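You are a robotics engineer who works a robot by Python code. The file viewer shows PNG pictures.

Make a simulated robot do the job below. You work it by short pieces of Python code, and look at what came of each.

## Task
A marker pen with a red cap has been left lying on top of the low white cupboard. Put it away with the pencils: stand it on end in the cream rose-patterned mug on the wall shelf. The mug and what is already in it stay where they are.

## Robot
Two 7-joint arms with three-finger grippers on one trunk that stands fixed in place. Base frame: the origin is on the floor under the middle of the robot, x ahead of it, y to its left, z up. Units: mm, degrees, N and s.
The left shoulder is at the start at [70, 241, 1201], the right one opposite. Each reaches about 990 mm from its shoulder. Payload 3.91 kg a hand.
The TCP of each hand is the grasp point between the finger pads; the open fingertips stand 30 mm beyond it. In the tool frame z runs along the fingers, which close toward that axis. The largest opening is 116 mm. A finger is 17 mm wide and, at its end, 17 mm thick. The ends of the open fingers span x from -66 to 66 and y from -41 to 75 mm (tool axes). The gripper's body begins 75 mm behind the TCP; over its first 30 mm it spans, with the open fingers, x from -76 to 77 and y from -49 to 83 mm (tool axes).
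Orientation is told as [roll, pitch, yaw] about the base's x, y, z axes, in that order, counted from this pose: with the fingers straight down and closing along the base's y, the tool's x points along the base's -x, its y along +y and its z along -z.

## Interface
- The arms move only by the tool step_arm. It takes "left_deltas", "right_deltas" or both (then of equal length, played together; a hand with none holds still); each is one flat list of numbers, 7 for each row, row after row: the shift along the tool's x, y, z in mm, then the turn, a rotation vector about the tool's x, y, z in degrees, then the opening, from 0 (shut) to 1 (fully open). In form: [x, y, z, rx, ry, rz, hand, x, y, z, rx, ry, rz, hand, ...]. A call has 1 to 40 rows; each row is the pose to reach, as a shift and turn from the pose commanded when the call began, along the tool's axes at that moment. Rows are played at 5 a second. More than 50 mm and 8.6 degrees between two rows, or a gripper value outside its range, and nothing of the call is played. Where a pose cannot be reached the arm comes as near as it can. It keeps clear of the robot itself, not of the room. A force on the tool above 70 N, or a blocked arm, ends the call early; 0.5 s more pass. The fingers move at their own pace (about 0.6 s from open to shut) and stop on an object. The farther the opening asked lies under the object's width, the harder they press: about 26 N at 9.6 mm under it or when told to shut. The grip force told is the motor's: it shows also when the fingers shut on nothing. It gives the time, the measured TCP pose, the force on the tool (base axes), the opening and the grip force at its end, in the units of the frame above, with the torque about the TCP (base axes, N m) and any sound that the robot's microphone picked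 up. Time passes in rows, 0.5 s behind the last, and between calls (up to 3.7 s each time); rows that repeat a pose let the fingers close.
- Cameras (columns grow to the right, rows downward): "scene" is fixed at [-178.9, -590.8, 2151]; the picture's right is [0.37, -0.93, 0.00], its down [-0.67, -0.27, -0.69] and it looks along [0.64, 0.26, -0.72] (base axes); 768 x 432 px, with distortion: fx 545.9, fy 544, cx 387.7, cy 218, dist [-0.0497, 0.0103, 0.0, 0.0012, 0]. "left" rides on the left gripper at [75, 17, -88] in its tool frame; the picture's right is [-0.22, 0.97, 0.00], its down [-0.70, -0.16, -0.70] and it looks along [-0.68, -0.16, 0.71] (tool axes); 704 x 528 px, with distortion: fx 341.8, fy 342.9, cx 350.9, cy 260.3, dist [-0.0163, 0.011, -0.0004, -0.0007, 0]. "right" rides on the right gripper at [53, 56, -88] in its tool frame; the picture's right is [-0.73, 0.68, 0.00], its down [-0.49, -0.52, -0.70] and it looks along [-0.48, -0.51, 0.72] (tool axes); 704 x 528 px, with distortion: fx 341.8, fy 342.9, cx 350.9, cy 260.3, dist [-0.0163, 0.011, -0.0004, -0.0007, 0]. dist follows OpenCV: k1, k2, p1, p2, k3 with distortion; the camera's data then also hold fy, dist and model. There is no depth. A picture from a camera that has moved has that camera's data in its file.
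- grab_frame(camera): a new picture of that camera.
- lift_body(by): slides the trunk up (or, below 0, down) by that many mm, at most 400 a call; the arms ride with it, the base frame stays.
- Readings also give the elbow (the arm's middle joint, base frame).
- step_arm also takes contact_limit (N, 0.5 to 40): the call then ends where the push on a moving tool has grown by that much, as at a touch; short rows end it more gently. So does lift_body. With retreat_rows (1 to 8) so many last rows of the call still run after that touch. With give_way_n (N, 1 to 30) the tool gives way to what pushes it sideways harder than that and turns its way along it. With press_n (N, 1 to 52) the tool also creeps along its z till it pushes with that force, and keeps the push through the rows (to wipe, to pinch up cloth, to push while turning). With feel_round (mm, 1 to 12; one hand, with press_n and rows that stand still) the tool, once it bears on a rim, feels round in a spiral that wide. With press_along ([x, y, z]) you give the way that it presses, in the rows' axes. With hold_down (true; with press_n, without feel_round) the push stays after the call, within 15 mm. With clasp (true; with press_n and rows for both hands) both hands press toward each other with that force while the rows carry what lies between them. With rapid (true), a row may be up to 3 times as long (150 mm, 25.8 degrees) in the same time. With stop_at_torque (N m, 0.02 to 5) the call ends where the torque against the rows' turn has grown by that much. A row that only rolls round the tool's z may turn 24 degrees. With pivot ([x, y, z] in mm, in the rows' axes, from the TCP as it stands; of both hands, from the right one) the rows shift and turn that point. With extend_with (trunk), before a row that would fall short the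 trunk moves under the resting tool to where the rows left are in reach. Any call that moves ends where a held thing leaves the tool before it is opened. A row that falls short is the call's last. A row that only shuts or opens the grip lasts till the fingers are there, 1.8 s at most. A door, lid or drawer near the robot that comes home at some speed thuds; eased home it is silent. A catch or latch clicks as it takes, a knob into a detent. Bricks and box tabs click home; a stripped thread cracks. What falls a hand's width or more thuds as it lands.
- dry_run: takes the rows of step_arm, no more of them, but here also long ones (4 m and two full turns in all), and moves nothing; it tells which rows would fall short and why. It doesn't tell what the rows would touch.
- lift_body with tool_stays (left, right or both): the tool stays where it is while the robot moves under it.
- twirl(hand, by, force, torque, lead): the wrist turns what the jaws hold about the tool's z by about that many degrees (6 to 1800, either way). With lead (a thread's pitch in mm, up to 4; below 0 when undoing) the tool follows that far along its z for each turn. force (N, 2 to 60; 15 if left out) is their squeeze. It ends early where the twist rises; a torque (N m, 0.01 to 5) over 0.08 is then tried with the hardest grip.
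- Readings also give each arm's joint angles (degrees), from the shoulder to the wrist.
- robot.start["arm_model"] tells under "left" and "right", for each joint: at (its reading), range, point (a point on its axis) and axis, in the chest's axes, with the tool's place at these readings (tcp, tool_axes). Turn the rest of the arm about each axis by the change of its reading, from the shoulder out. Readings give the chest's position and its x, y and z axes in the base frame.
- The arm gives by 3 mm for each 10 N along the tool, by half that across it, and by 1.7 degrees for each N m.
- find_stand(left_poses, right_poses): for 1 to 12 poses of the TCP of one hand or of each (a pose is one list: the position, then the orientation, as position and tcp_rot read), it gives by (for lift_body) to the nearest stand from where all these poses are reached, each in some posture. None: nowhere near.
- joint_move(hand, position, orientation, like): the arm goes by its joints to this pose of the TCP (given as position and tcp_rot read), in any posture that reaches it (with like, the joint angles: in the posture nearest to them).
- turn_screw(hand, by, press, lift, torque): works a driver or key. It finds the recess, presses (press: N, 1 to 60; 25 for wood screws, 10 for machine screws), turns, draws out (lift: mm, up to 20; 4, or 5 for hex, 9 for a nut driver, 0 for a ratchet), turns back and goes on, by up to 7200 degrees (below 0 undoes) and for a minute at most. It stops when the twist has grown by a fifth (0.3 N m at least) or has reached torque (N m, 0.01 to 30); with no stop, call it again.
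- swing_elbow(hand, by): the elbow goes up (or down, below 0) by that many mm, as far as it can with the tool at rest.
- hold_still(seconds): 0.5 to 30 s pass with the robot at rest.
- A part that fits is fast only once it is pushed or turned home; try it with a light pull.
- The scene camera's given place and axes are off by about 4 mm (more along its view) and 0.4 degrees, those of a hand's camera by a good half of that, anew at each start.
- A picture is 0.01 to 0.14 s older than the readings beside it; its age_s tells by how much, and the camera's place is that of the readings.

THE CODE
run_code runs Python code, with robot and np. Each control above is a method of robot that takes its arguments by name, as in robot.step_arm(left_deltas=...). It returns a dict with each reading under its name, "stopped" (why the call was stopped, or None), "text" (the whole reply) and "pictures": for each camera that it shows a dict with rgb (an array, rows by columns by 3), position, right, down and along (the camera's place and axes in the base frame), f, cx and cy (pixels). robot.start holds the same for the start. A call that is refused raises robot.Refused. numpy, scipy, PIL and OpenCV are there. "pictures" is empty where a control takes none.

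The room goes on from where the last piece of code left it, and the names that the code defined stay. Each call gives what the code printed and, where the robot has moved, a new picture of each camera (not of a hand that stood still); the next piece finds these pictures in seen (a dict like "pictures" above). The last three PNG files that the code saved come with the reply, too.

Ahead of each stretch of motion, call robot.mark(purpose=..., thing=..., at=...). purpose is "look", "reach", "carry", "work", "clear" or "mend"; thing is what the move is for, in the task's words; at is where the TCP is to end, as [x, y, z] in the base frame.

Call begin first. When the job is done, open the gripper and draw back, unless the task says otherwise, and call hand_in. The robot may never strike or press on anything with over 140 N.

Request:
begin()

```text
The code runs in /workdir/runs/start0.
time_s: 0.0
left_position: [435.0, -6.5, 1447.7]
left_tcp_rot: [0.0, 0.0, 0.0]
left_ft_force: [0.0, -0.2, 0.0]
left_torque: [0.02, -0.03, 0.0]
left_grip_width: 115.7
left_grasp_force: 0.1
left_joint angles: [151.3, 15.0, 77.3, 74.4, 91.3, 141.6, -172.2]
left_elbow: [250.8, 306.0, 1518.3]
right_position: [476.6, -474.2, 1448.3]
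right_tcp_rot: [0.0, 0.1, 0.0]
right_ft_force: [0.5, -0.8, 0.8]
right_torque: [0.03, 0.0, -0.01]
right_grip_width: 115.9
right_grasp_force: 0.1
right_joint angles: [169.0, -0.7, -38.0, 69.1, 53.5, -128.3, 10.2]
right_elbow: [165.7, -257.2, 1557.1]
trunk travel left (down, up): [-738.0, 102.0]
chest position: [4.7, -1.1, 1200.8]
chest axes: [[1.0, -0.0002, -0.0031], [0.0002, 1.0, 0.0009], [0.0031, -0.0009, 1.0]]
at 0 s; pictures: scene, right, left
```

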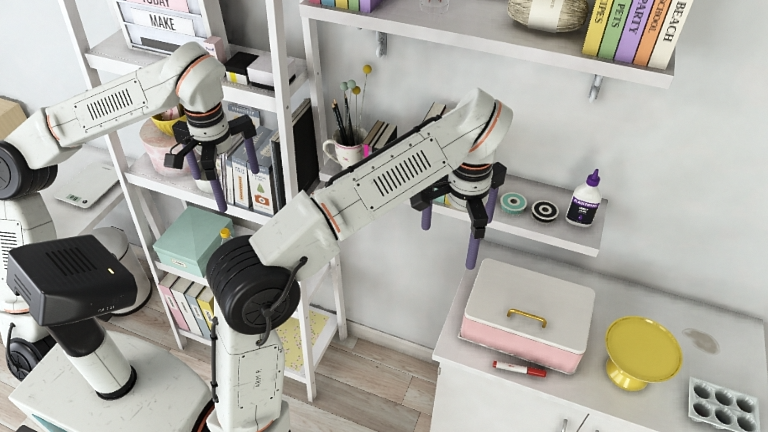

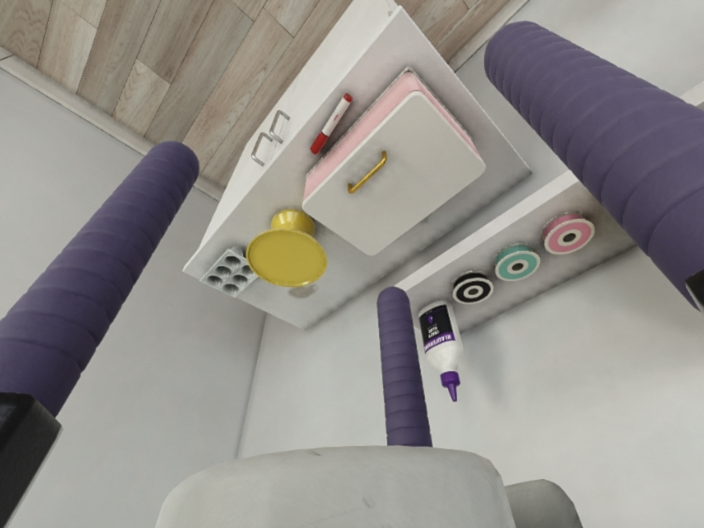

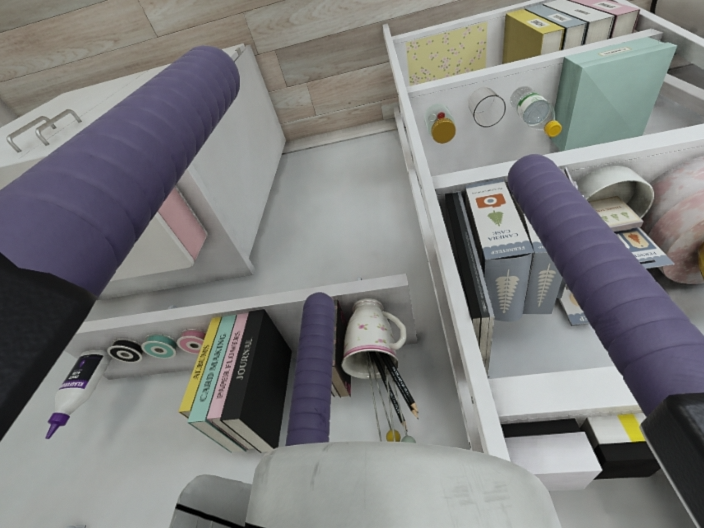

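```python
from PIL import Image
import cv2
S=robot.start
print(S.keys())
P0=S['pictures']
for k,v in P0.items():
    print(k,{a:(b if a!='rgb' else b.shape) for a,b in v.items()})
print(S['arm_model'])
def crop(p,x0,y0,x1,y1,s,name):
    im=Image.fromarray(p['rgb'][y0:y1,x0:x1]).resize(((x1-x0)*s,(y1-y0)*s),Image.BICUBIC); im.save(name)
crop(P0['scene'],300,50,420,190,7,'a.png')
crop(P0['left'],320,270,450,460,5,'b.png')
crop(P0['scene'],440,310,600,410,6,'c.png')
```

```text
dict_keys(['stopped', 'text', 'time_s', 'left_position', 'left_tcp_rot', 'left_ft_force', 'left_torque', 'left_grip_width', 'left_grasp_force', 'left_joint angles', 'left_elbow', 'right_position', 'right_tcp_rot', 'right_ft_force', 'right_torque', 'right_grip_width', 'right_grasp_force', 'right_joint angles', 'right_elbow', 'trunk travel left (down, up)', 'chest position', 'chest axes', 'pictures', 'arm_model'])
scene {'position': array([-178.9, -590.8, 2151. ]), 'right': array([ 0.3728, -0.9279,  0.    ]), 'down': array([-0.672 , -0.27  , -0.6896]), 'along': array([ 0.6399,  0.2571, -0.7242]), 'f': 545.9, 'cx': 387.7, 'cy': 218.0, 'fy': 544.0, 'dist': array([-0.0497,  0.0103,  0.    ,  0.0012,  0.    ]), 'model': 'radial', 'age_s': 0.074, 'rgb': (432, 768, 3)}
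right {'position': array([ 424.3, -416.3, 1536.7]), 'right': array([7.330e-01, 6.802e-01, 1.000e-04]), 'down': array([ 0.4867, -0.5246,  0.6986]), 'along': array([ 0.4752, -0.512 , -0.7156]), 'f': 341.8, 'cx': 350.9, 'cy': 260.3, 'fy': 342.9, 'dist': array([-0.0163,  0.011 , -0.0004, -0.0007,  0.    ]), 'model': 'radial', 'age_s': 0.034, 'rgb': (528, 704, 3)}
left {'position': array([ 360. ,   11.2, 1536.3]), 'right': array([0.2239, 0.9746, 0.0019]), 'down': array([ 0.6953, -0.1611,  0.7004]), 'along': array([ 0.6829, -0.1555, -0.7137]), 'f': 341.8, 'cx': 350.9, 'cy': 260.3, 'fy': 342.9, 'dist': array([-0.0163,  0.011 , -0.0004, -0.0007,  0.    ]), 'model': 'radial', 'age_s': 0.04, 'rgb': (528, 704, 3)}
{'left': {'at': [151.28, 14.96, 77.3, 74.42, 91.31, 141.57, -172.15], 'range': [[-66.0, 170.0], [-23.0, 147.0], [-147.0, 147.0], [2.0, 144.0], [-164.0, 164.0], [-164.0, 164.0], [-172.0, 172.0]], 'point': [[66.3, 166.2, 0.4], [66.3, 242.1, 0.4], [117.6, 270.8, 94.6], [247.4, 307.3, 318.2], [312.3, 219.0, 386.2], [425.2, -3.2, 476.5], [425.5, -3.2, 421.5]], 'axis': [[0.0, -1.0, 0.0009], [-0.8784, 0.0004, 0.4779], [-0.4617, -0.2589, -0.8484], [0.8298, 0.212, -0.5162], [-0.426, 0.8382, -0.3406], [0.1155, 0.8585, 0.4997], [-0.0053, 0.0013, 1.0]], 'slides': [False, False, False, False, False, False, False], 'tcp': [426.4, -3.5, 251.5], 'tool_axes': [[-1.0, -0.0001, -0.0053], [-0.0001, 1.0, -0.0013], [0.0053, -0.0013, -1.0]]}, 'right': {'at': [168.99, -0.69, -38.02, 69.08, 53.47, -128.33, 10.16], 'range': [[-66.0, 170.0], [-23.0, 147.0], [-147.0, 147.0], [2.0, 144.0], [-164.0, 164.0], [-164.0, 164.0], [-172.0, 172.0]], 'point': [[66.3, -164.0, 0.7], [66.3, -239.9, 0.8], [87.2, -238.5, 109.8], [161.1, -255.1, 359.7], [256.5, -318.8, 418.6], [466.3, -470.1, 476.8], [466.6, -470.2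, 421.8]], 'axis': [[0.0, -1.0, 0.0009], [0.9822, -0.0002, -0.188], [0.188, 0.0129, 0.9821], [0.6031, 0.7877, -0.1258], [0.7912, -0.5707, 0.2196], [0.1553, -0.8529, -0.4985], [0.0053, -0.001, -1.0]], 'slides': [False, False, False, False, False, False, False], 'tcp': [467.5, -470.3, 251.8], 'tool_axes': [[-1.0, 0.0001, -0.0053], [0.0001, 1.0, -0.001], [0.0053, -0.001, -1.0]]}}
at 0 s; pictures: a.png, b.png, c.png
```

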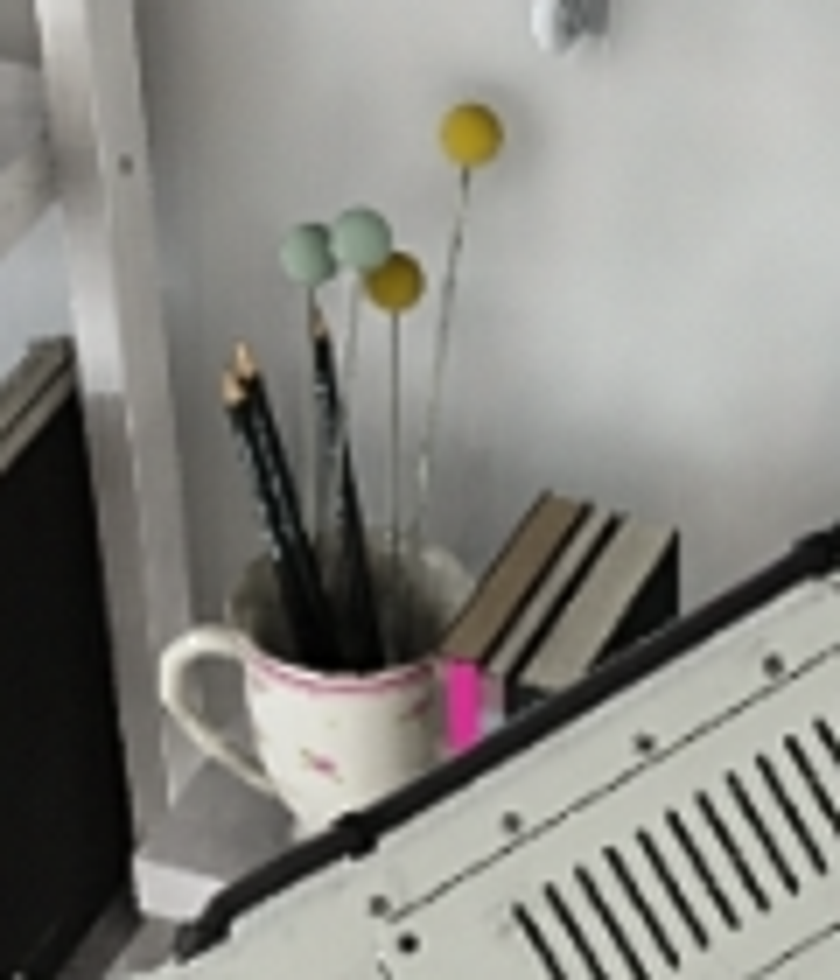

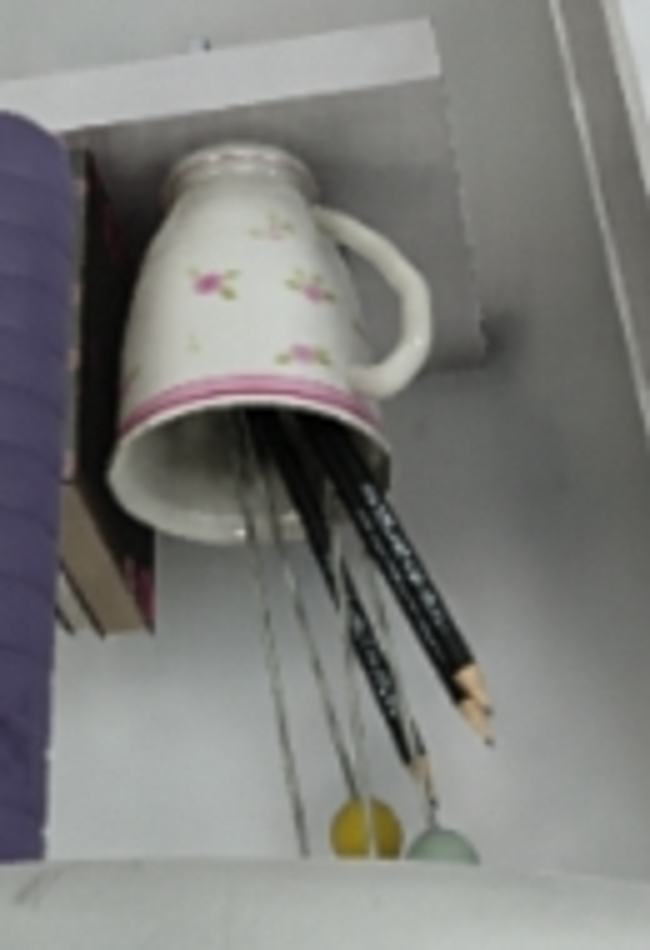

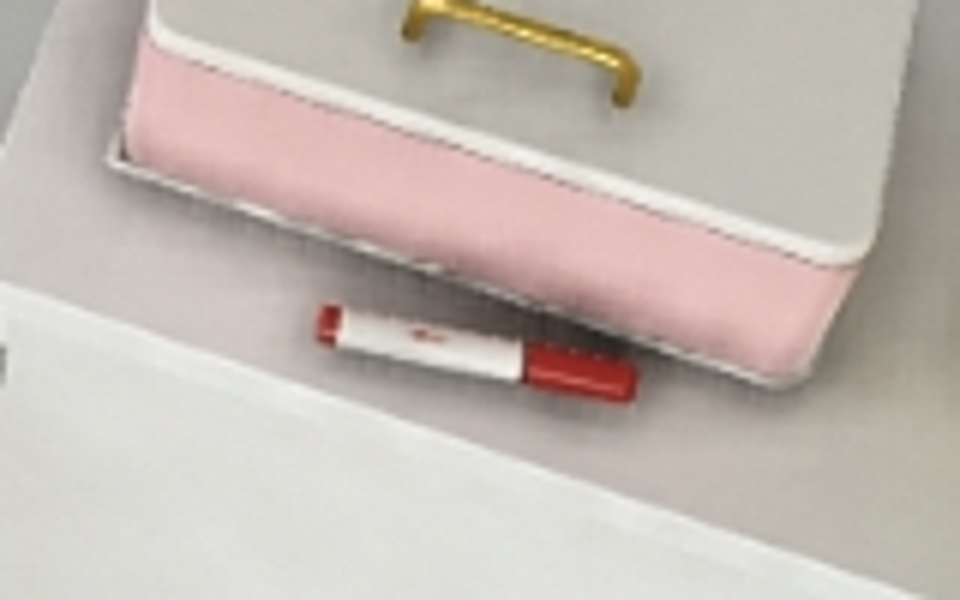

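```python
from scipy.spatial.transform import Rotation as Rot
def KK(p): return np.array([[p['f'],0,p['cx']],[0,p['fy'],p['cy']],[0,0,1.]])
def RR(p): return np.array([p['right'],p['down'],p['along']])
def ray(p,uv):
    n=cv2.undistortPoints(np.array([[uv]],float),KK(p),np.array(p['dist'],float))[0,0]
    d=RR(p).T@np.array([n[0],n[1],1]); return np.array(p['position'],float),d/np.linalg.norm(d)
def proj(p,X):
    X=np.atleast_2d(np.array(X,float)); c=(X-p['position'])@RR(p).T
    return cv2.projectPoints(c,np.zeros(3),np.zeros(3),KK(p),np.array(p['dist'],float))[0][:,0]
def tri(*obs):
    A=np.zeros((3,3));b=np.zeros(3);rs=[]
    for p,uv in obs:
        o,d=ray(p,uv);M=np.eye(3)-np.outer(d,d);A+=M;b+=M@o;rs.append((o,M))
    X=np.linalg.solve(A,b); return X.round(1),[round(float(np.linalg.norm(M@(X-o))),1) for o,M in rs]
def onz(p,uv,z,ax=2):
    o,d=ray(p,uv); return (o+d*(z-o[ax])/d[ax]).round(1)
def cropg(p,x0,y0,x1,y1,s,name,step=10,pts=None):
    im=np.array(Image.fromarray(p['rgb'][y0:y1,x0:x1]).resize(((x1-x0)*s,(y1-y0)*s),Image.BICUBIC))
    for x in range((x0//step+1)*step,x1,step):
        X=int((x-x0+.5)*s); cv2.line(im,(X,0),(X,8),(255,0,0),1); cv2.putText(im,str(x),(X-12,20),0,.38,(255,0,0),1)
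        for y in range((y0//step+1)*step,y1,step): cv2.circle(im,(X,int((y-y0+.5)*s)),1,(0,160,255),-1)
    for y in range((y0//step+1)*step,y1,step):
        Y=int((y-y0+.5)*s); cv2.line(im,(0,Y),(8,Y),(255,0,0),1); cv2.putText(im,str(y),(10,Y+4),0,.38,(255,0,0),1)
    if pts is not None:
        for u,v in proj(p,pts): cv2.circle(im,(int((u-x0+.5)*s),int((v-y0+.5)*s)),2,(0,255,0),-1)
    Image.fromarray(im).save(name)
cropg(P0['right'],280,0,540,270,4,'a.png',20)
cropg(P0['scene'],420,240,620,400,5,'b.png',20)
cropg(P0['right'],295,80,375,170,10,'c.png',10)
```

```text
at 0 s; pictures: a.png, b.png, c.png
```

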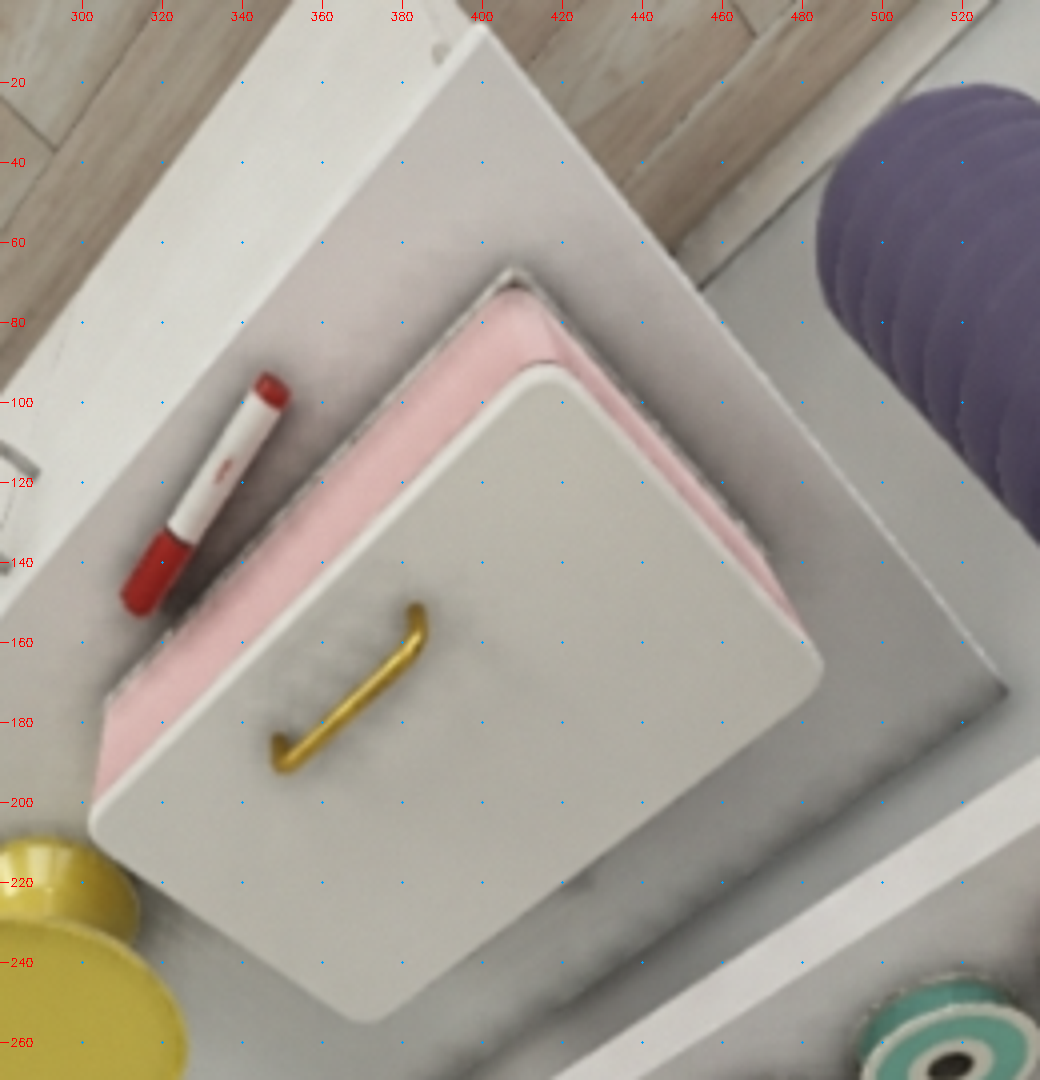

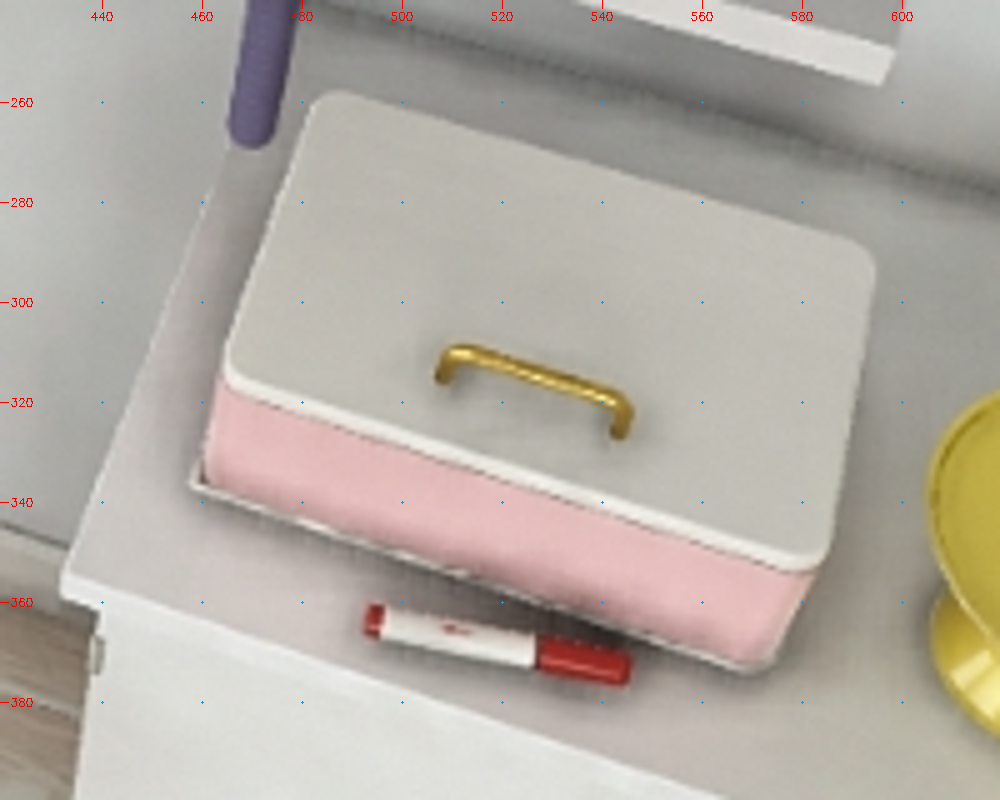

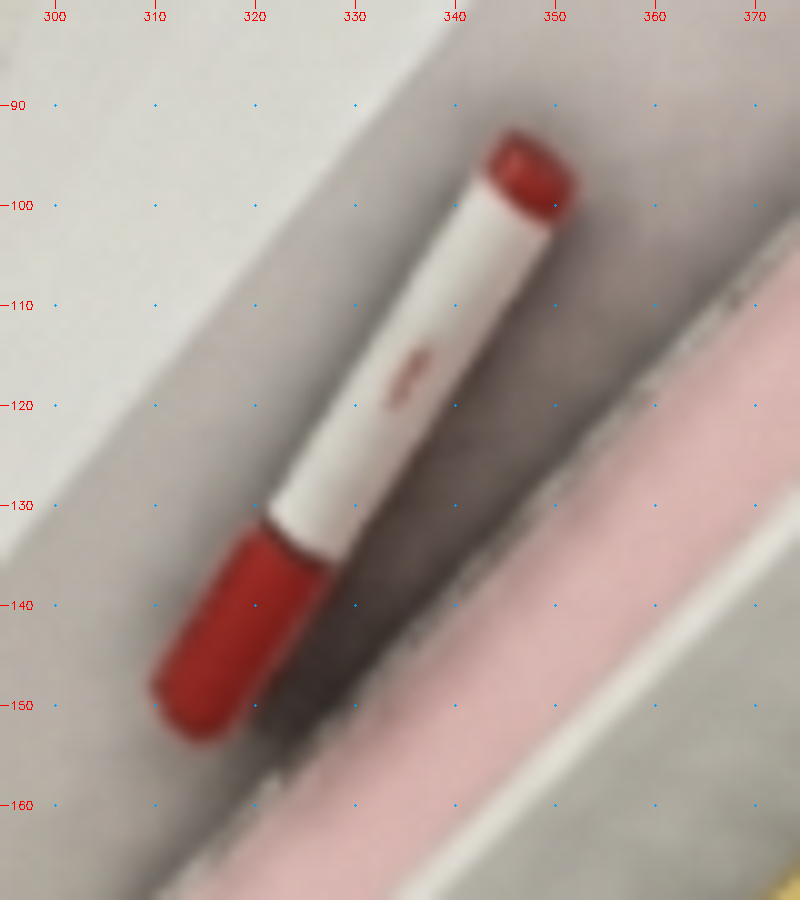

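```python
s,r,l=P0['scene'],P0['right'],P0['left']
print('tail',tri((s,(492.6,363.6)),(r,(349,94.7))))
print('joint',tri((s,(526.8,369.8)),(r,(324.3,133.5))))
print('capend',tri((s,(545.5,373.3)),(r,(312.3,152))))
print('cup corner',tri((s,(432.3,354)),(r,(400.5,7))))
print('box base corner',tri((s,(458,337)),(r,(408,66.5))))
print('handle feet',tri((s,(508,315.5)),(r,(383.5,151.5))),tri((s,(543.3,326.3)),(r,(349.5,184))))
print('lid FL',tri((s,(465.5,313.5)),(r,(417,94))))
print('lid FR',tri((s,(583.5,349.5)),(r,(302.5,206))))
print('lid BL',tri((s,(484,258.5)),(r,(485,166))))
print('lid BR',tri((s,(593.5,290)),(r,(370,255))))
cropg(s,310,55,400,185,8,'a.png',10)
cropg(l,325,290,435,450,7,'b.png',10)
```

```text
tail (array([ 575. , -583.6,  860.5]), [0.7, 0.7])
joint (array([ 587.3, -670.6,  866. ]), [1.0, 1.0])
capend (array([ 593.8, -717.4,  868.4]), [1.0, 1.0])
cup corner (array([ 545.8, -428.1,  856.2]), [1.0, 1.0])
box base corner (array([ 620.5, -476.4,  857.6]), [1.2, 1.2])
handle feet (array([ 661.4, -586.3,  966.7]), [0.5, 0.5]) (array([ 662.6, -677. ,  965.9]), [0.1, 0.1])
lid FL (array([ 631.3, -483.2,  960.8]), [1.3, 1.3])
lid FR (array([ 629.5, -780.7,  966.5]), [2.4, 2.4])
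lid BL (array([ 818.6, -479. ,  969.5]), [1.1, 1.1])
lid BR (array([ 821.8, -780.1,  969.8]), [0.4, 0.4])
at 0 s; pictures: a.png, b.png
```

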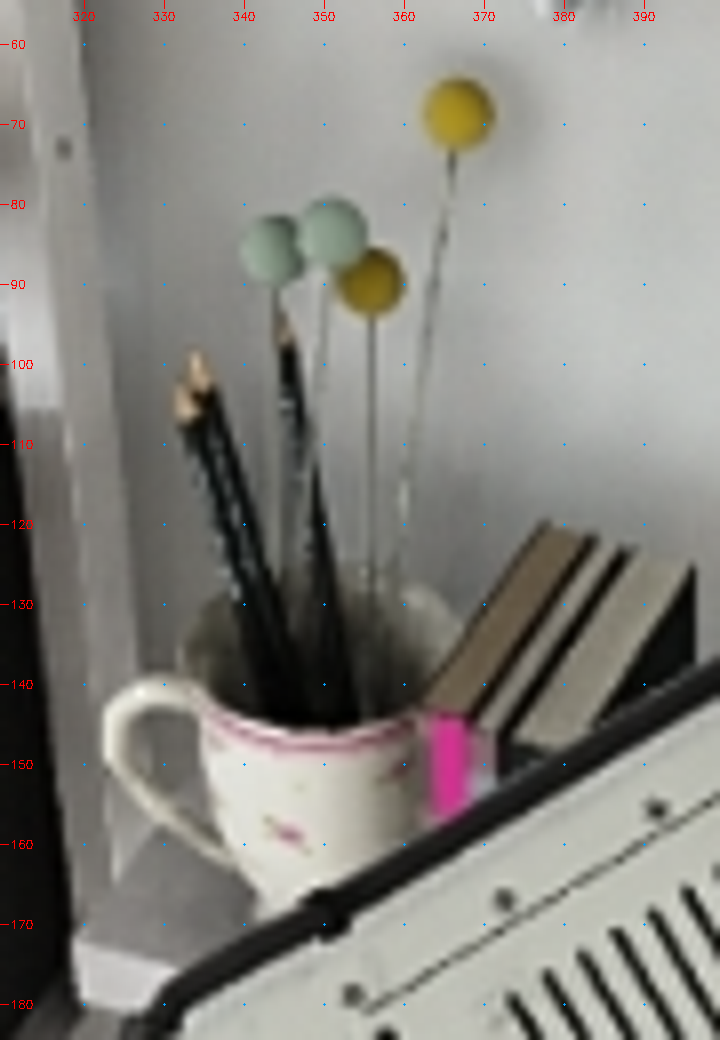

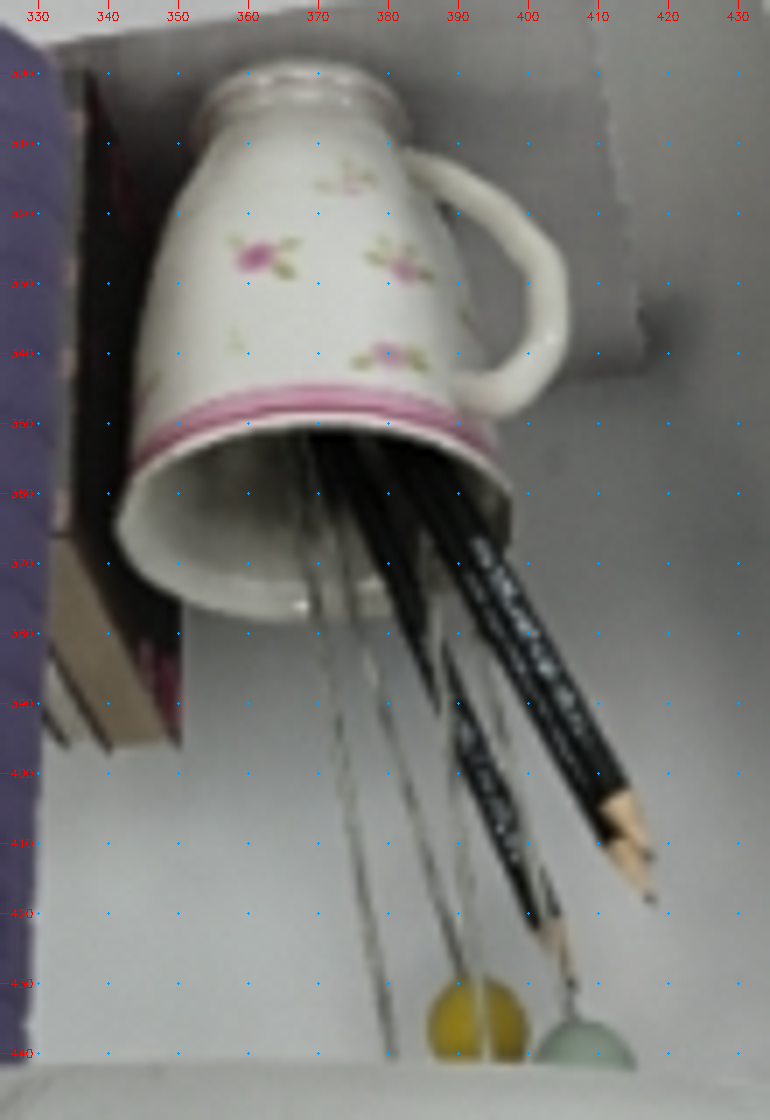

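```python
from scipy.optimize import least_squares
print('yellow low',tri((s,(356,89.7)),(l,(393,436.5))))
print('green',tri((s,(343.7,85.8)),(l,(408.2,442.5))))
print('pencil a',tri((s,(332,101)),(l,(417.8,412.3))))
print('pencil b',tri((s,(333.5,97.5)),(l,(418,418.8))))
print('pencil c',tri((s,(344.3,92.5)),(l,(407,431))))
print('rose',tri((s,(345.5,158.8)),(l,(361,326.3))))
print('book front top',tri((s,(362.5,143.5)),(l,(335,366))))
print('book back top',tri((s,(377.7,119.5)),(l,(350,396.5))))
print('shelf corner',tri((s,(319,172)),(l,(407.5,285))))
rim_s=[(332.5,136),(335,142),(340,144.8),(348,146.3),(356,145.5),(361,143.5),(366.5,134),(363,129.5),(358,127),(337,129.5)]
rim_l=[(341.8,364),(344,358),(350,353.8),(360,350.7),(370,349.6),(380,350.6),(390,354.5),(396,359.5),(398,364),(345,371),(352,375),(360,377),(368,377.5),(378,376.5)]
def res(q):
    o=[]
    for p,pts in((s,rim_s),(l,rim_l)):
        for uv in pts:
            o_,d=ray(p,uv);X=o_+d*(q[2]-o_[2])/d[2]; o.append(np.hypot(X[0]-q[0],X[1]-q[1])-q[3])
    return o
f=least_squares(res,[850,-70,1250,42]);print(f.x,np.round(f.fun,1))
cropg(s,280,0,700,270,2,'a.png',20)
cropg(l,160,250,520,500,3,'b.png',20)
```

```text
yellow low (array([ 936.1,  -52.5, 1346.4]), [0.4, 0.4])
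green (array([ 915.5,  -27.8, 1364. ]), [0.4, 0.4])
pencil a (array([ 883. ,   -7. , 1333.2]), [0.5, 0.5])
pencil b (array([ 890.4,   -8.3, 1339.7]), [0.5, 0.5])
pencil c (array([ 913.6,  -28.6, 1346.8]), [1.4, 1.4])
rose (array([ 806. ,  -75.1, 1220. ]), [2.5, 2.5])
book front top (array([ 819.2, -120. , 1275.6]), [3.0, 3.0])
book back top (array([ 920.9, -119.6, 1280.3]), [1.8, 1.8])
shelf corner (array([ 801.4,    7.3, 1151.7]), [3.6, 3.6])
[ 842.0646405   -71.89626969 1268.87500013   43.85149729] [-0.3  1.8  2.2  3.1  4.1  4.1  1.6 -1.3 -3.  -2.9 -3.2 -2.8 -2.9 -2.9
 -1.9 -1.4 -1.1  1.   3.4 -1.4 -0.   0.8  1.2  1.6]
at 0 s; pictures: a.png, b.png
```

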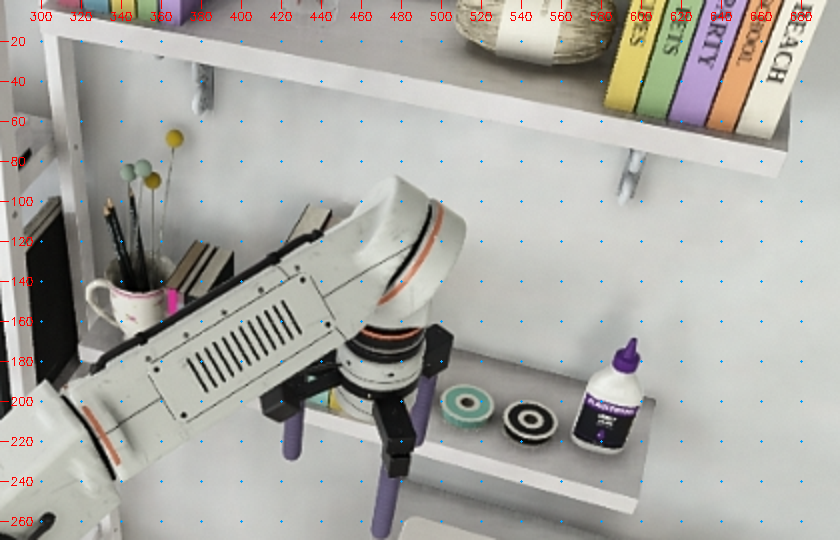

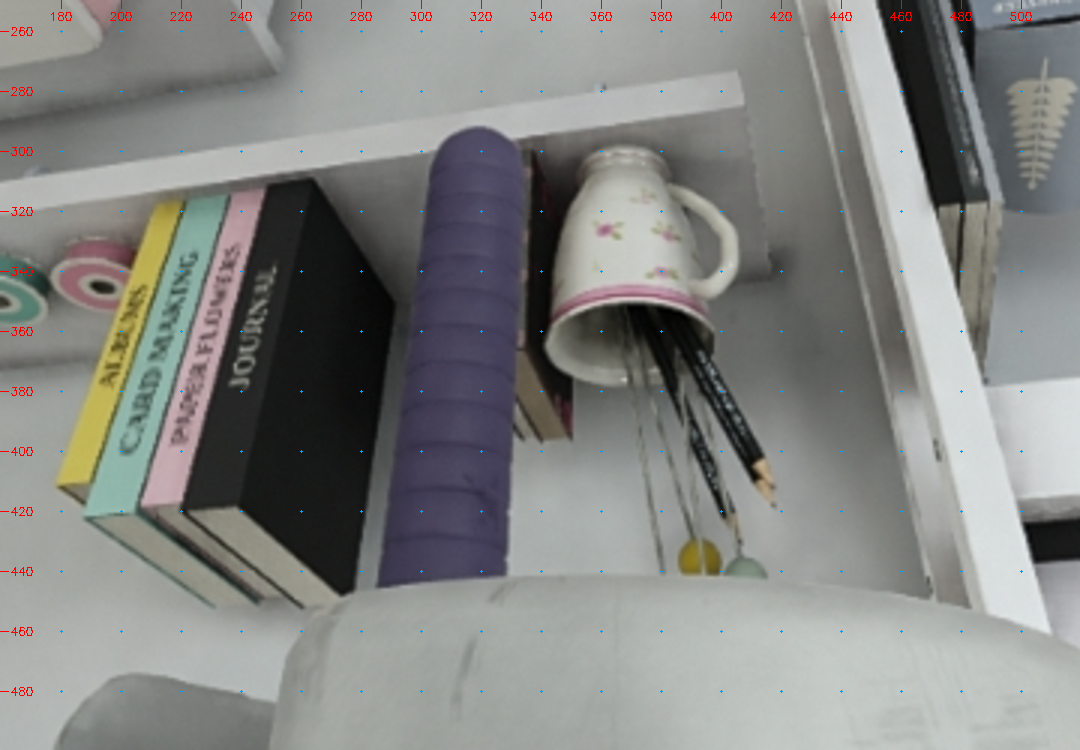

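```python
cropg(s,395,140,525,280,7,'a.png',20)
cropg(s,150,85,280,225,7,'b.png',20)
def Rtool(rpy): return Rot.from_euler('xyz',rpy,degrees=True).as_matrix()@np.diag([-1,1,-1.])
def rpy_of(R): return Rot.from_matrix(R@np.diag([-1,1,-1.])).as_euler('xyz',degrees=True)
Rr=Rtool(S['right_tcp_rot']);pr=np.array(S['right_position'])
pts=[pr+Rr@np.array([66.5*np.cos(a),66.5*np.sin(a),z]) for a in np.radians([90,210,330]) for z in (30,21.5,0,-30,-60,-75)]
cropg(r,0,0,704,528,2,'c.png',50,pts)
```

```text
at 0 s; pictures: a.png, b.png, c.png
```

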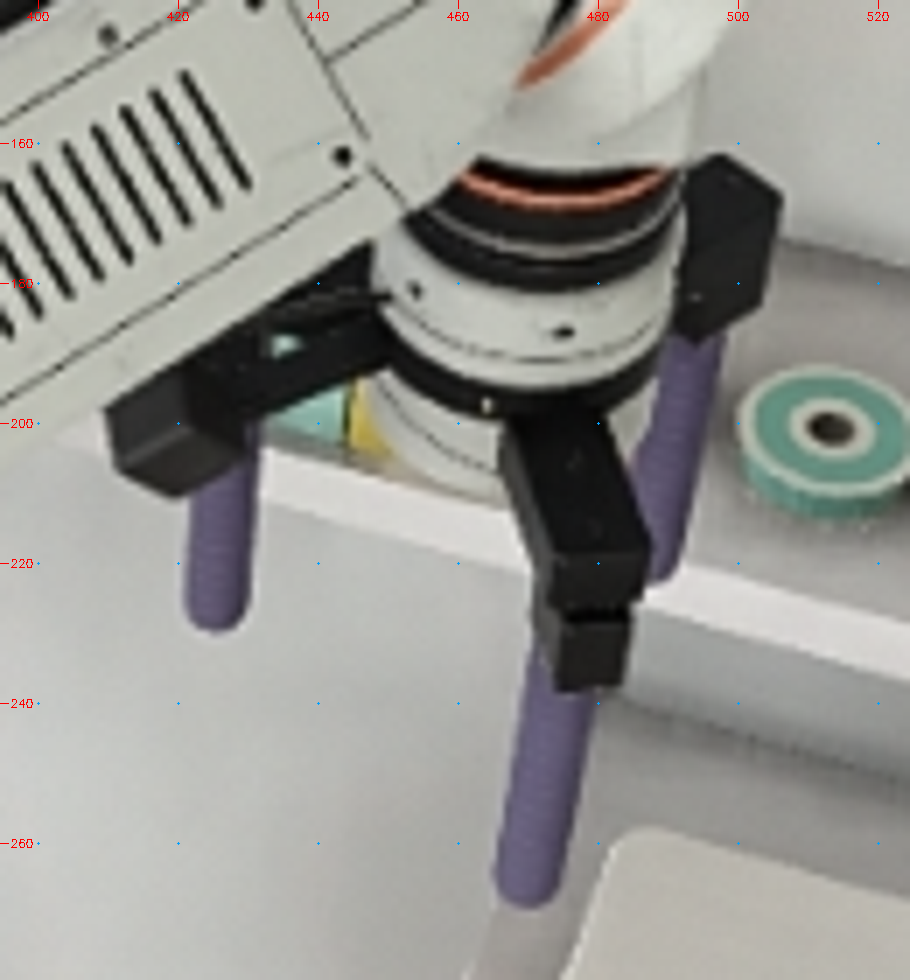

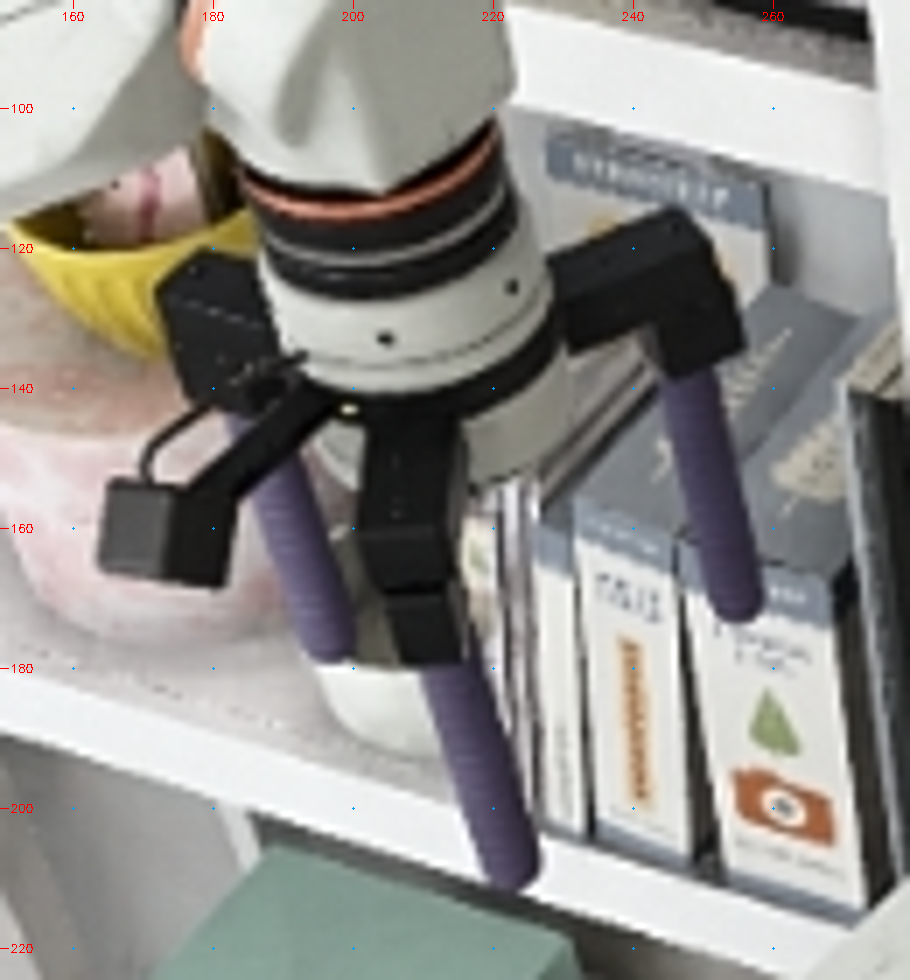

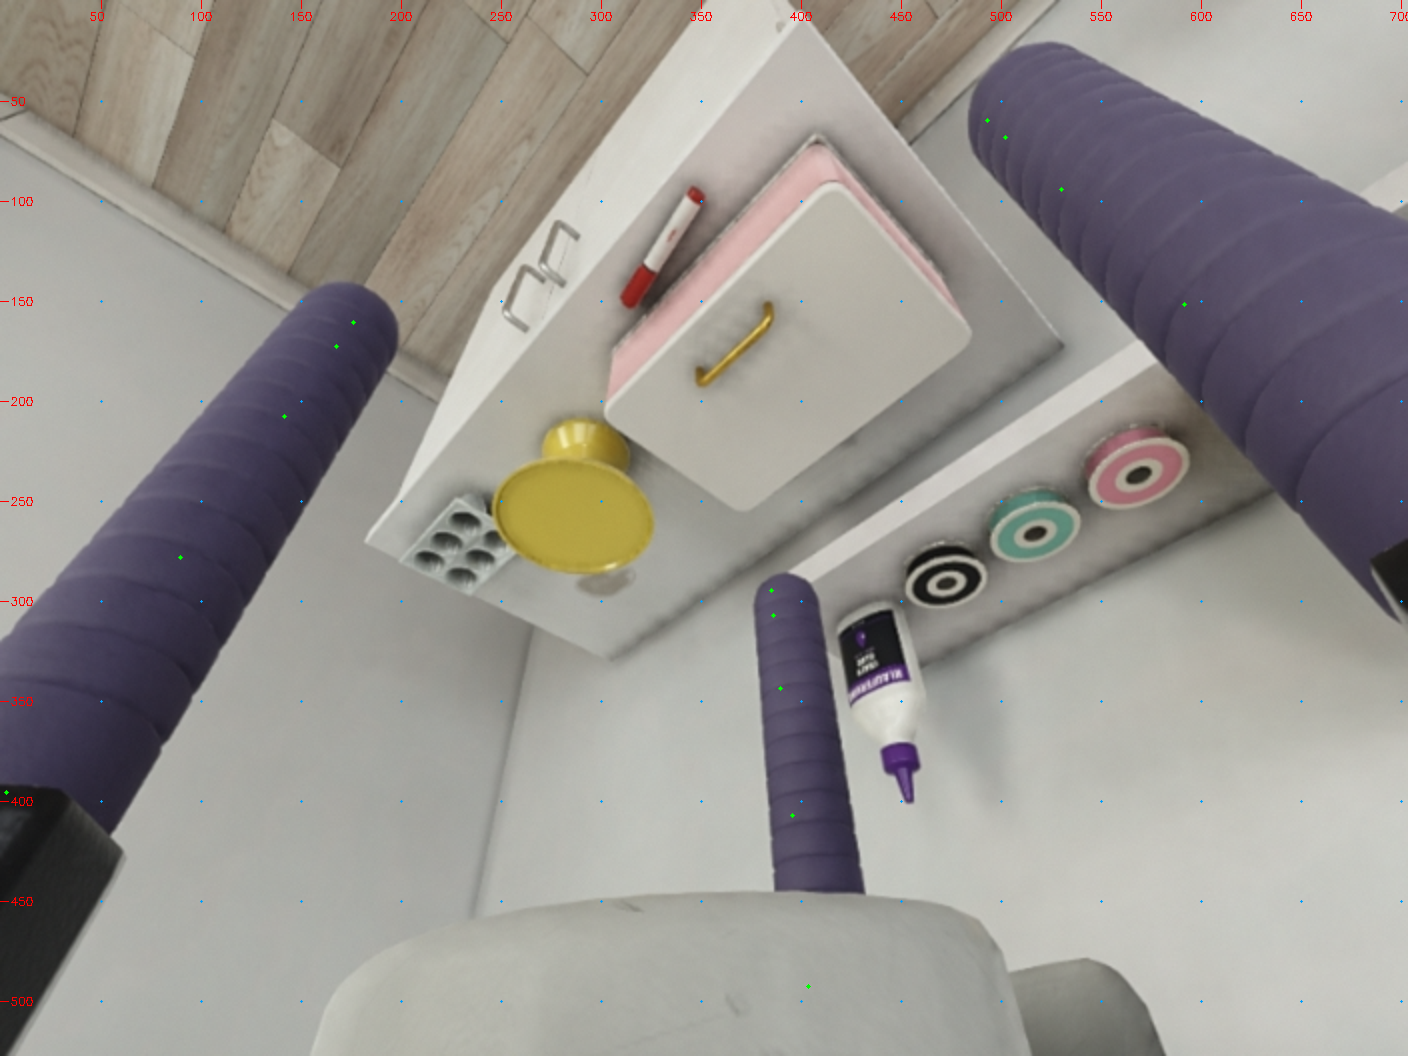

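```python
def finger_edges(p):
    im=p['rgb'].astype(float); b=cv2.GaussianBlur(im,(0,0),0.8)
    m=((b[...,2]-b[...,1])>7)&(b[...,1]<125)&(b[...,2]>b[...,0])
    m=cv2.morphologyEx(m.astype(np.uint8),cv2.MORPH_OPEN,np.ones((5,5),np.uint8))
    cs,_=cv2.findContours(m,cv2.RETR_EXTERNAL,cv2.CHAIN_APPROX_NONE)
    g=cv2.GaussianBlur(im[...,1],(0,0),0.7)
    from scipy.ndimage import map_coordinates as mc
    out=[]
    for c in cs:
        c=c[:,0].astype(float)
        if len(c)<200: continue
        for i in range(0,len(c),3):
            t=c[(i+4)%len(c)]-c[i-4]; 
            if np.linalg.norm(t)<1e-6: continue
            t/=np.linalg.norm(t); n=np.array([-t[1],t[0]])
            if not(8<c[i,0]<696 and 8<c[i,1]<520): continue
            ss=np.arange(-5,5.01,.25); q=c[i]+ss[:,None]*n; v=mc(g,[q[:,1],q[:,0]],order=1)
            if abs(v[-1]-v[0])<40: continue
            d=np.abs(np.gradient(v)); w=np.clip(d-d.max()*.5,0,None)
            out.append(c[i]+n*(ss*w).sum()/w.sum())
    return np.array(out)
E=finger_edges(r); E=E[E[:,1]<435]
cam_t=Rr.T@(r['position']-pr); camR=RR(r)@Rr   # rows: cam axes in tool
print(cam_t,camR)
N=cv2.undistortPoints(E[:,None],KK(r),r['dist'])[:,0]; N=np.c_[N,np.ones(len(N))]; N/=np.linalg.norm(N,axis=1)[:,None]
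def fres(q,N=N,rad=66.45):
    o=cam_t+q[:3]; D=Rot.from_rotvec(np.radians(q[3:6])).apply(N@camR)
    best=None
    for a in np.radians([90,210,330]):
        c=np.array([rad*np.cos(a),rad*np.sin(a),0]); 
        t=((c-o)[:2]@D[:,:2].T)/(D[:,:2]**2).sum(1); z=np.clip(o[2]+t*D[:,2],-80,30-q[6])
        C=c+np.c_[0*z,0*z,z]; v=C-o; d=np.linalg.norm(v-(v*D).sum(1)[:,None]*D,axis=1)-q[6]
        best=d if best is None else np.minimum(best,d)
    return best
ff=least_squares(lambda q:np.r_[fres(q)/0.3,q[:3]/2.3,q[3:6]/.23],[0,0,0,0,0,0,8.5],loss='soft_l1')
print(ff.x.round(2),np.percentile(np.abs(fres(ff.x)),[50,80,95]))
im=r['rgb'].copy()
for e,d in zip(E,fres(ff.x)): cv2.circle(im,tuple(int(round(v)) for v in e),1,(0,255,0) if abs(d)<.3 else ((255,0,0) if d>0 else (0,0,255)),-1)
Image.fromarray(im).resize((1408,1056)).save('a.png')
def nrm(v): v=np.array(v,float); return v/np.linalg.norm(v)
ut=np.array([np.cos(np.radians(240)),np.sin(np.radians(240)),0]); wt=np.array([np.cos(np.radians(330)),np.sin(np.radians(330)),0]); zt=np.array([0,0,1.])
def Rof(u,z):
    u=nrm(u); z=nrm(z-u*(u@z)); w=np.cross(z,u); return np.c_[u,w,z]@np.c_[ut,wt,zt].T
u0=nrm([18.8,-133.8,0]); n0=np.array([-u0[1],u0[0],0]); th=np.radians(10)
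Rg=Rof(u0,n0*np.sin(th)+np.array([0,0,-np.cos(th)]))
print(rpy_of(Rg))
for yaw in (0,10,20,30):
    Rm=Rof([0,0,-1],np.array([np.cos(np.radians(yaw)),np.sin(np.radians(yaw)),0]))
    print(yaw,rpy_of(Rm),robot.find_stand(right_poses=[[582,-613,888,*rpy_of(Rg)],[810,-90,1300,*rpy_of(Rm)],[810,-90,1400,*rpy_of(Rm)]])['text'])
```

```text
[ 52.45420737  57.9        -88.30858469] [[-0.73299871  0.6802     -0.00137933]
 [-0.48547997 -0.5246     -0.69944839]
 [-0.47644823 -0.512       0.71476953]]
[ 0.69 -4.02 -0.1  -0.05 -0.37  0.16  8.39] [0.04202043 0.08316653 0.1465557 ]
[  5.03836877  -8.64916511 -22.38308757]
0 [ 90.  30. -90.] by: 0.0
10 [ 90.  30. -80.] by: 0.0
20 [ 90.  30. -70.] by: 0.0
30 [ 90.  30. -60.] by: 0.0
at 0 s; pictures: scene, a.png
```

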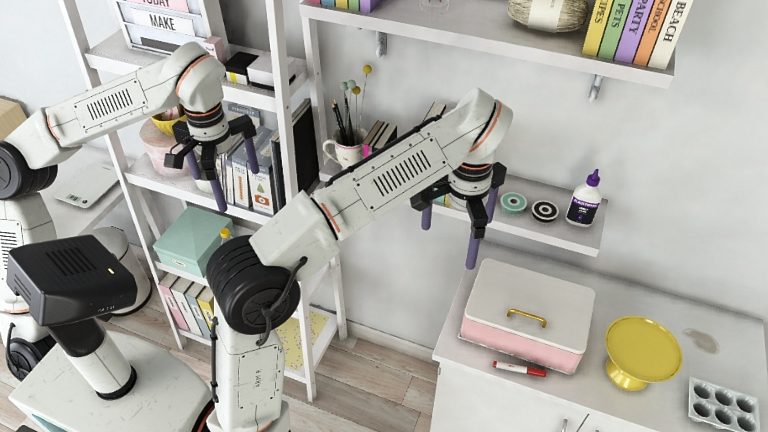

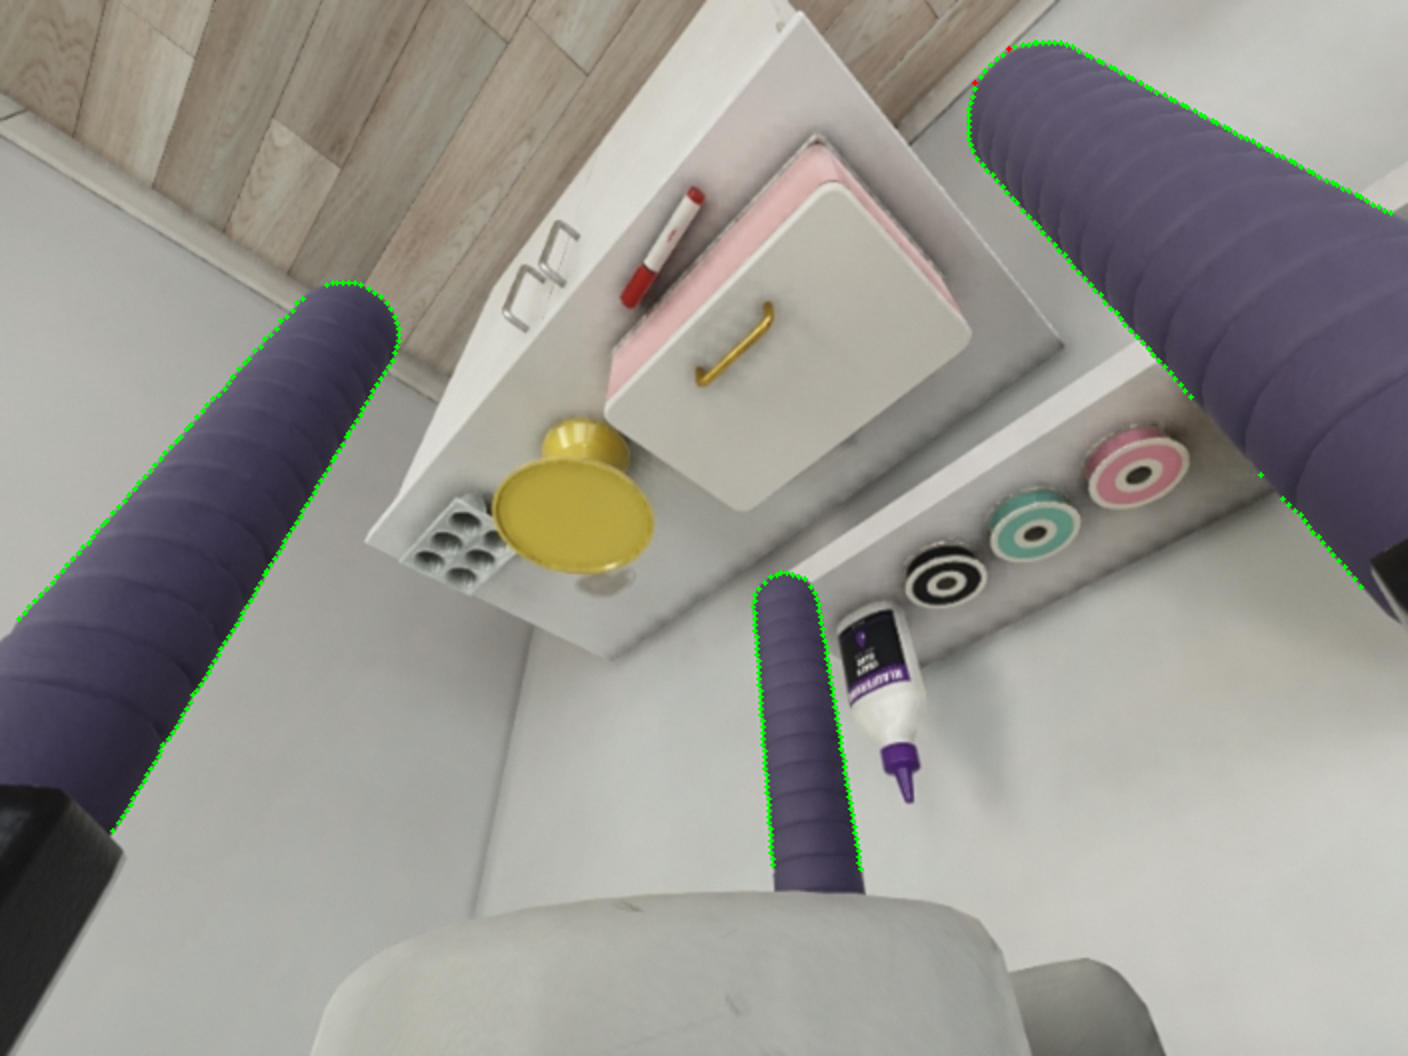

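```python
from scipy.spatial.transform import Slerp
CAMT=cam_t+ff.x[:3]; CAMR=Rot.from_rotvec(np.radians(ff.x[3:6])).apply(camR)
cmd={'p':pr.copy(),'R':Rr.copy(),'g':1.0}
def rows_of(poses):
    out=[]
    for p,R,g in poses:
        out+= [*(cmd['R'].T@(np.array(p)-cmd['p'])),*Rot.from_matrix(cmd['R'].T@R).as_rotvec(degrees=True),g]
    return [float(v) for v in out]
def ease(n,a=0.25):
    t=(np.arange(n)+.5)/n; v=np.minimum(1,np.minimum(t,1-t)/a); return np.cumsum(v)/v.sum()
def path(p1,R1,g1,n,via=None,a=.25):
    sl=Slerp([0,1],Rot.from_matrix([cmd['R'],R1])); out=[]
    C=[cmd['p']]+[np.array(v,float) for v in (via or [])]+[np.array(p1,float)]
    for t in np.clip(ease(n,a),0,1):
        Q=C
        while len(Q)>1: Q=[Q[i]*(1-t)+Q[i+1]*t for i in range(len(Q)-1)]
        out.append((Q[0],sl(t).as_matrix(),cmd['g']+(g1-cmd['g'])*t))
    return out
def play(poses,**kw):
    o=robot.step_arm(right_deltas=rows_of(poses),**kw)
    if o['stopped'] is None: cmd.update(p=np.array(poses[-1][0],float),R=poses[-1][1],g=poses[-1][2])
    else: cmd.update(p=np.array(o['right_position']),R=Rtool(o['right_tcp_rot']),g=poses[-1][2])
    print(o['stopped']); print('\n'.join(x for x in o['text'].split('\n') if not x.startswith('left')))
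    return o
pg=np.array([579,-614,891.]); ph=pg-Rg[:,2]*70
for yaw in (0,15,30):
    Rm=Rof([0,0,-1],np.array([np.cos(np.radians(yaw)),np.sin(np.radians(yaw)),0]))
    print(yaw,robot.dry_run(right_deltas=rows_of([(ph,Rg,.42),(pg,Rg,.42),(pg-Rg[:,2]*150,Rg,.42),([720,-140,1380],Rm,.42),([810,-90,1380],Rm,.42),([810,-90,1300],Rm,.42),([700,-120,1310],Rm,.42)]))['text'])
```

```text
0 right hand would fall short: row 4, 5, 6, 7 (row 4: the arm would meet the robot's body; short by 139.0 mm and 28.0 degrees; another posture of the arm reaches the last pose; with extend_with the robot looks for a place from which the rows are in reach)
15 right hand would fall short: row 4, 5, 6, 7 (row 4: the arm would meet the robot's body; short by 71.0 mm and 13.0 degrees; another posture of the arm reaches the last pose; with extend_with the robot looks for a place from which the rows are in reach)
30 every row is in reach
at 0 s; pictures: scene
```

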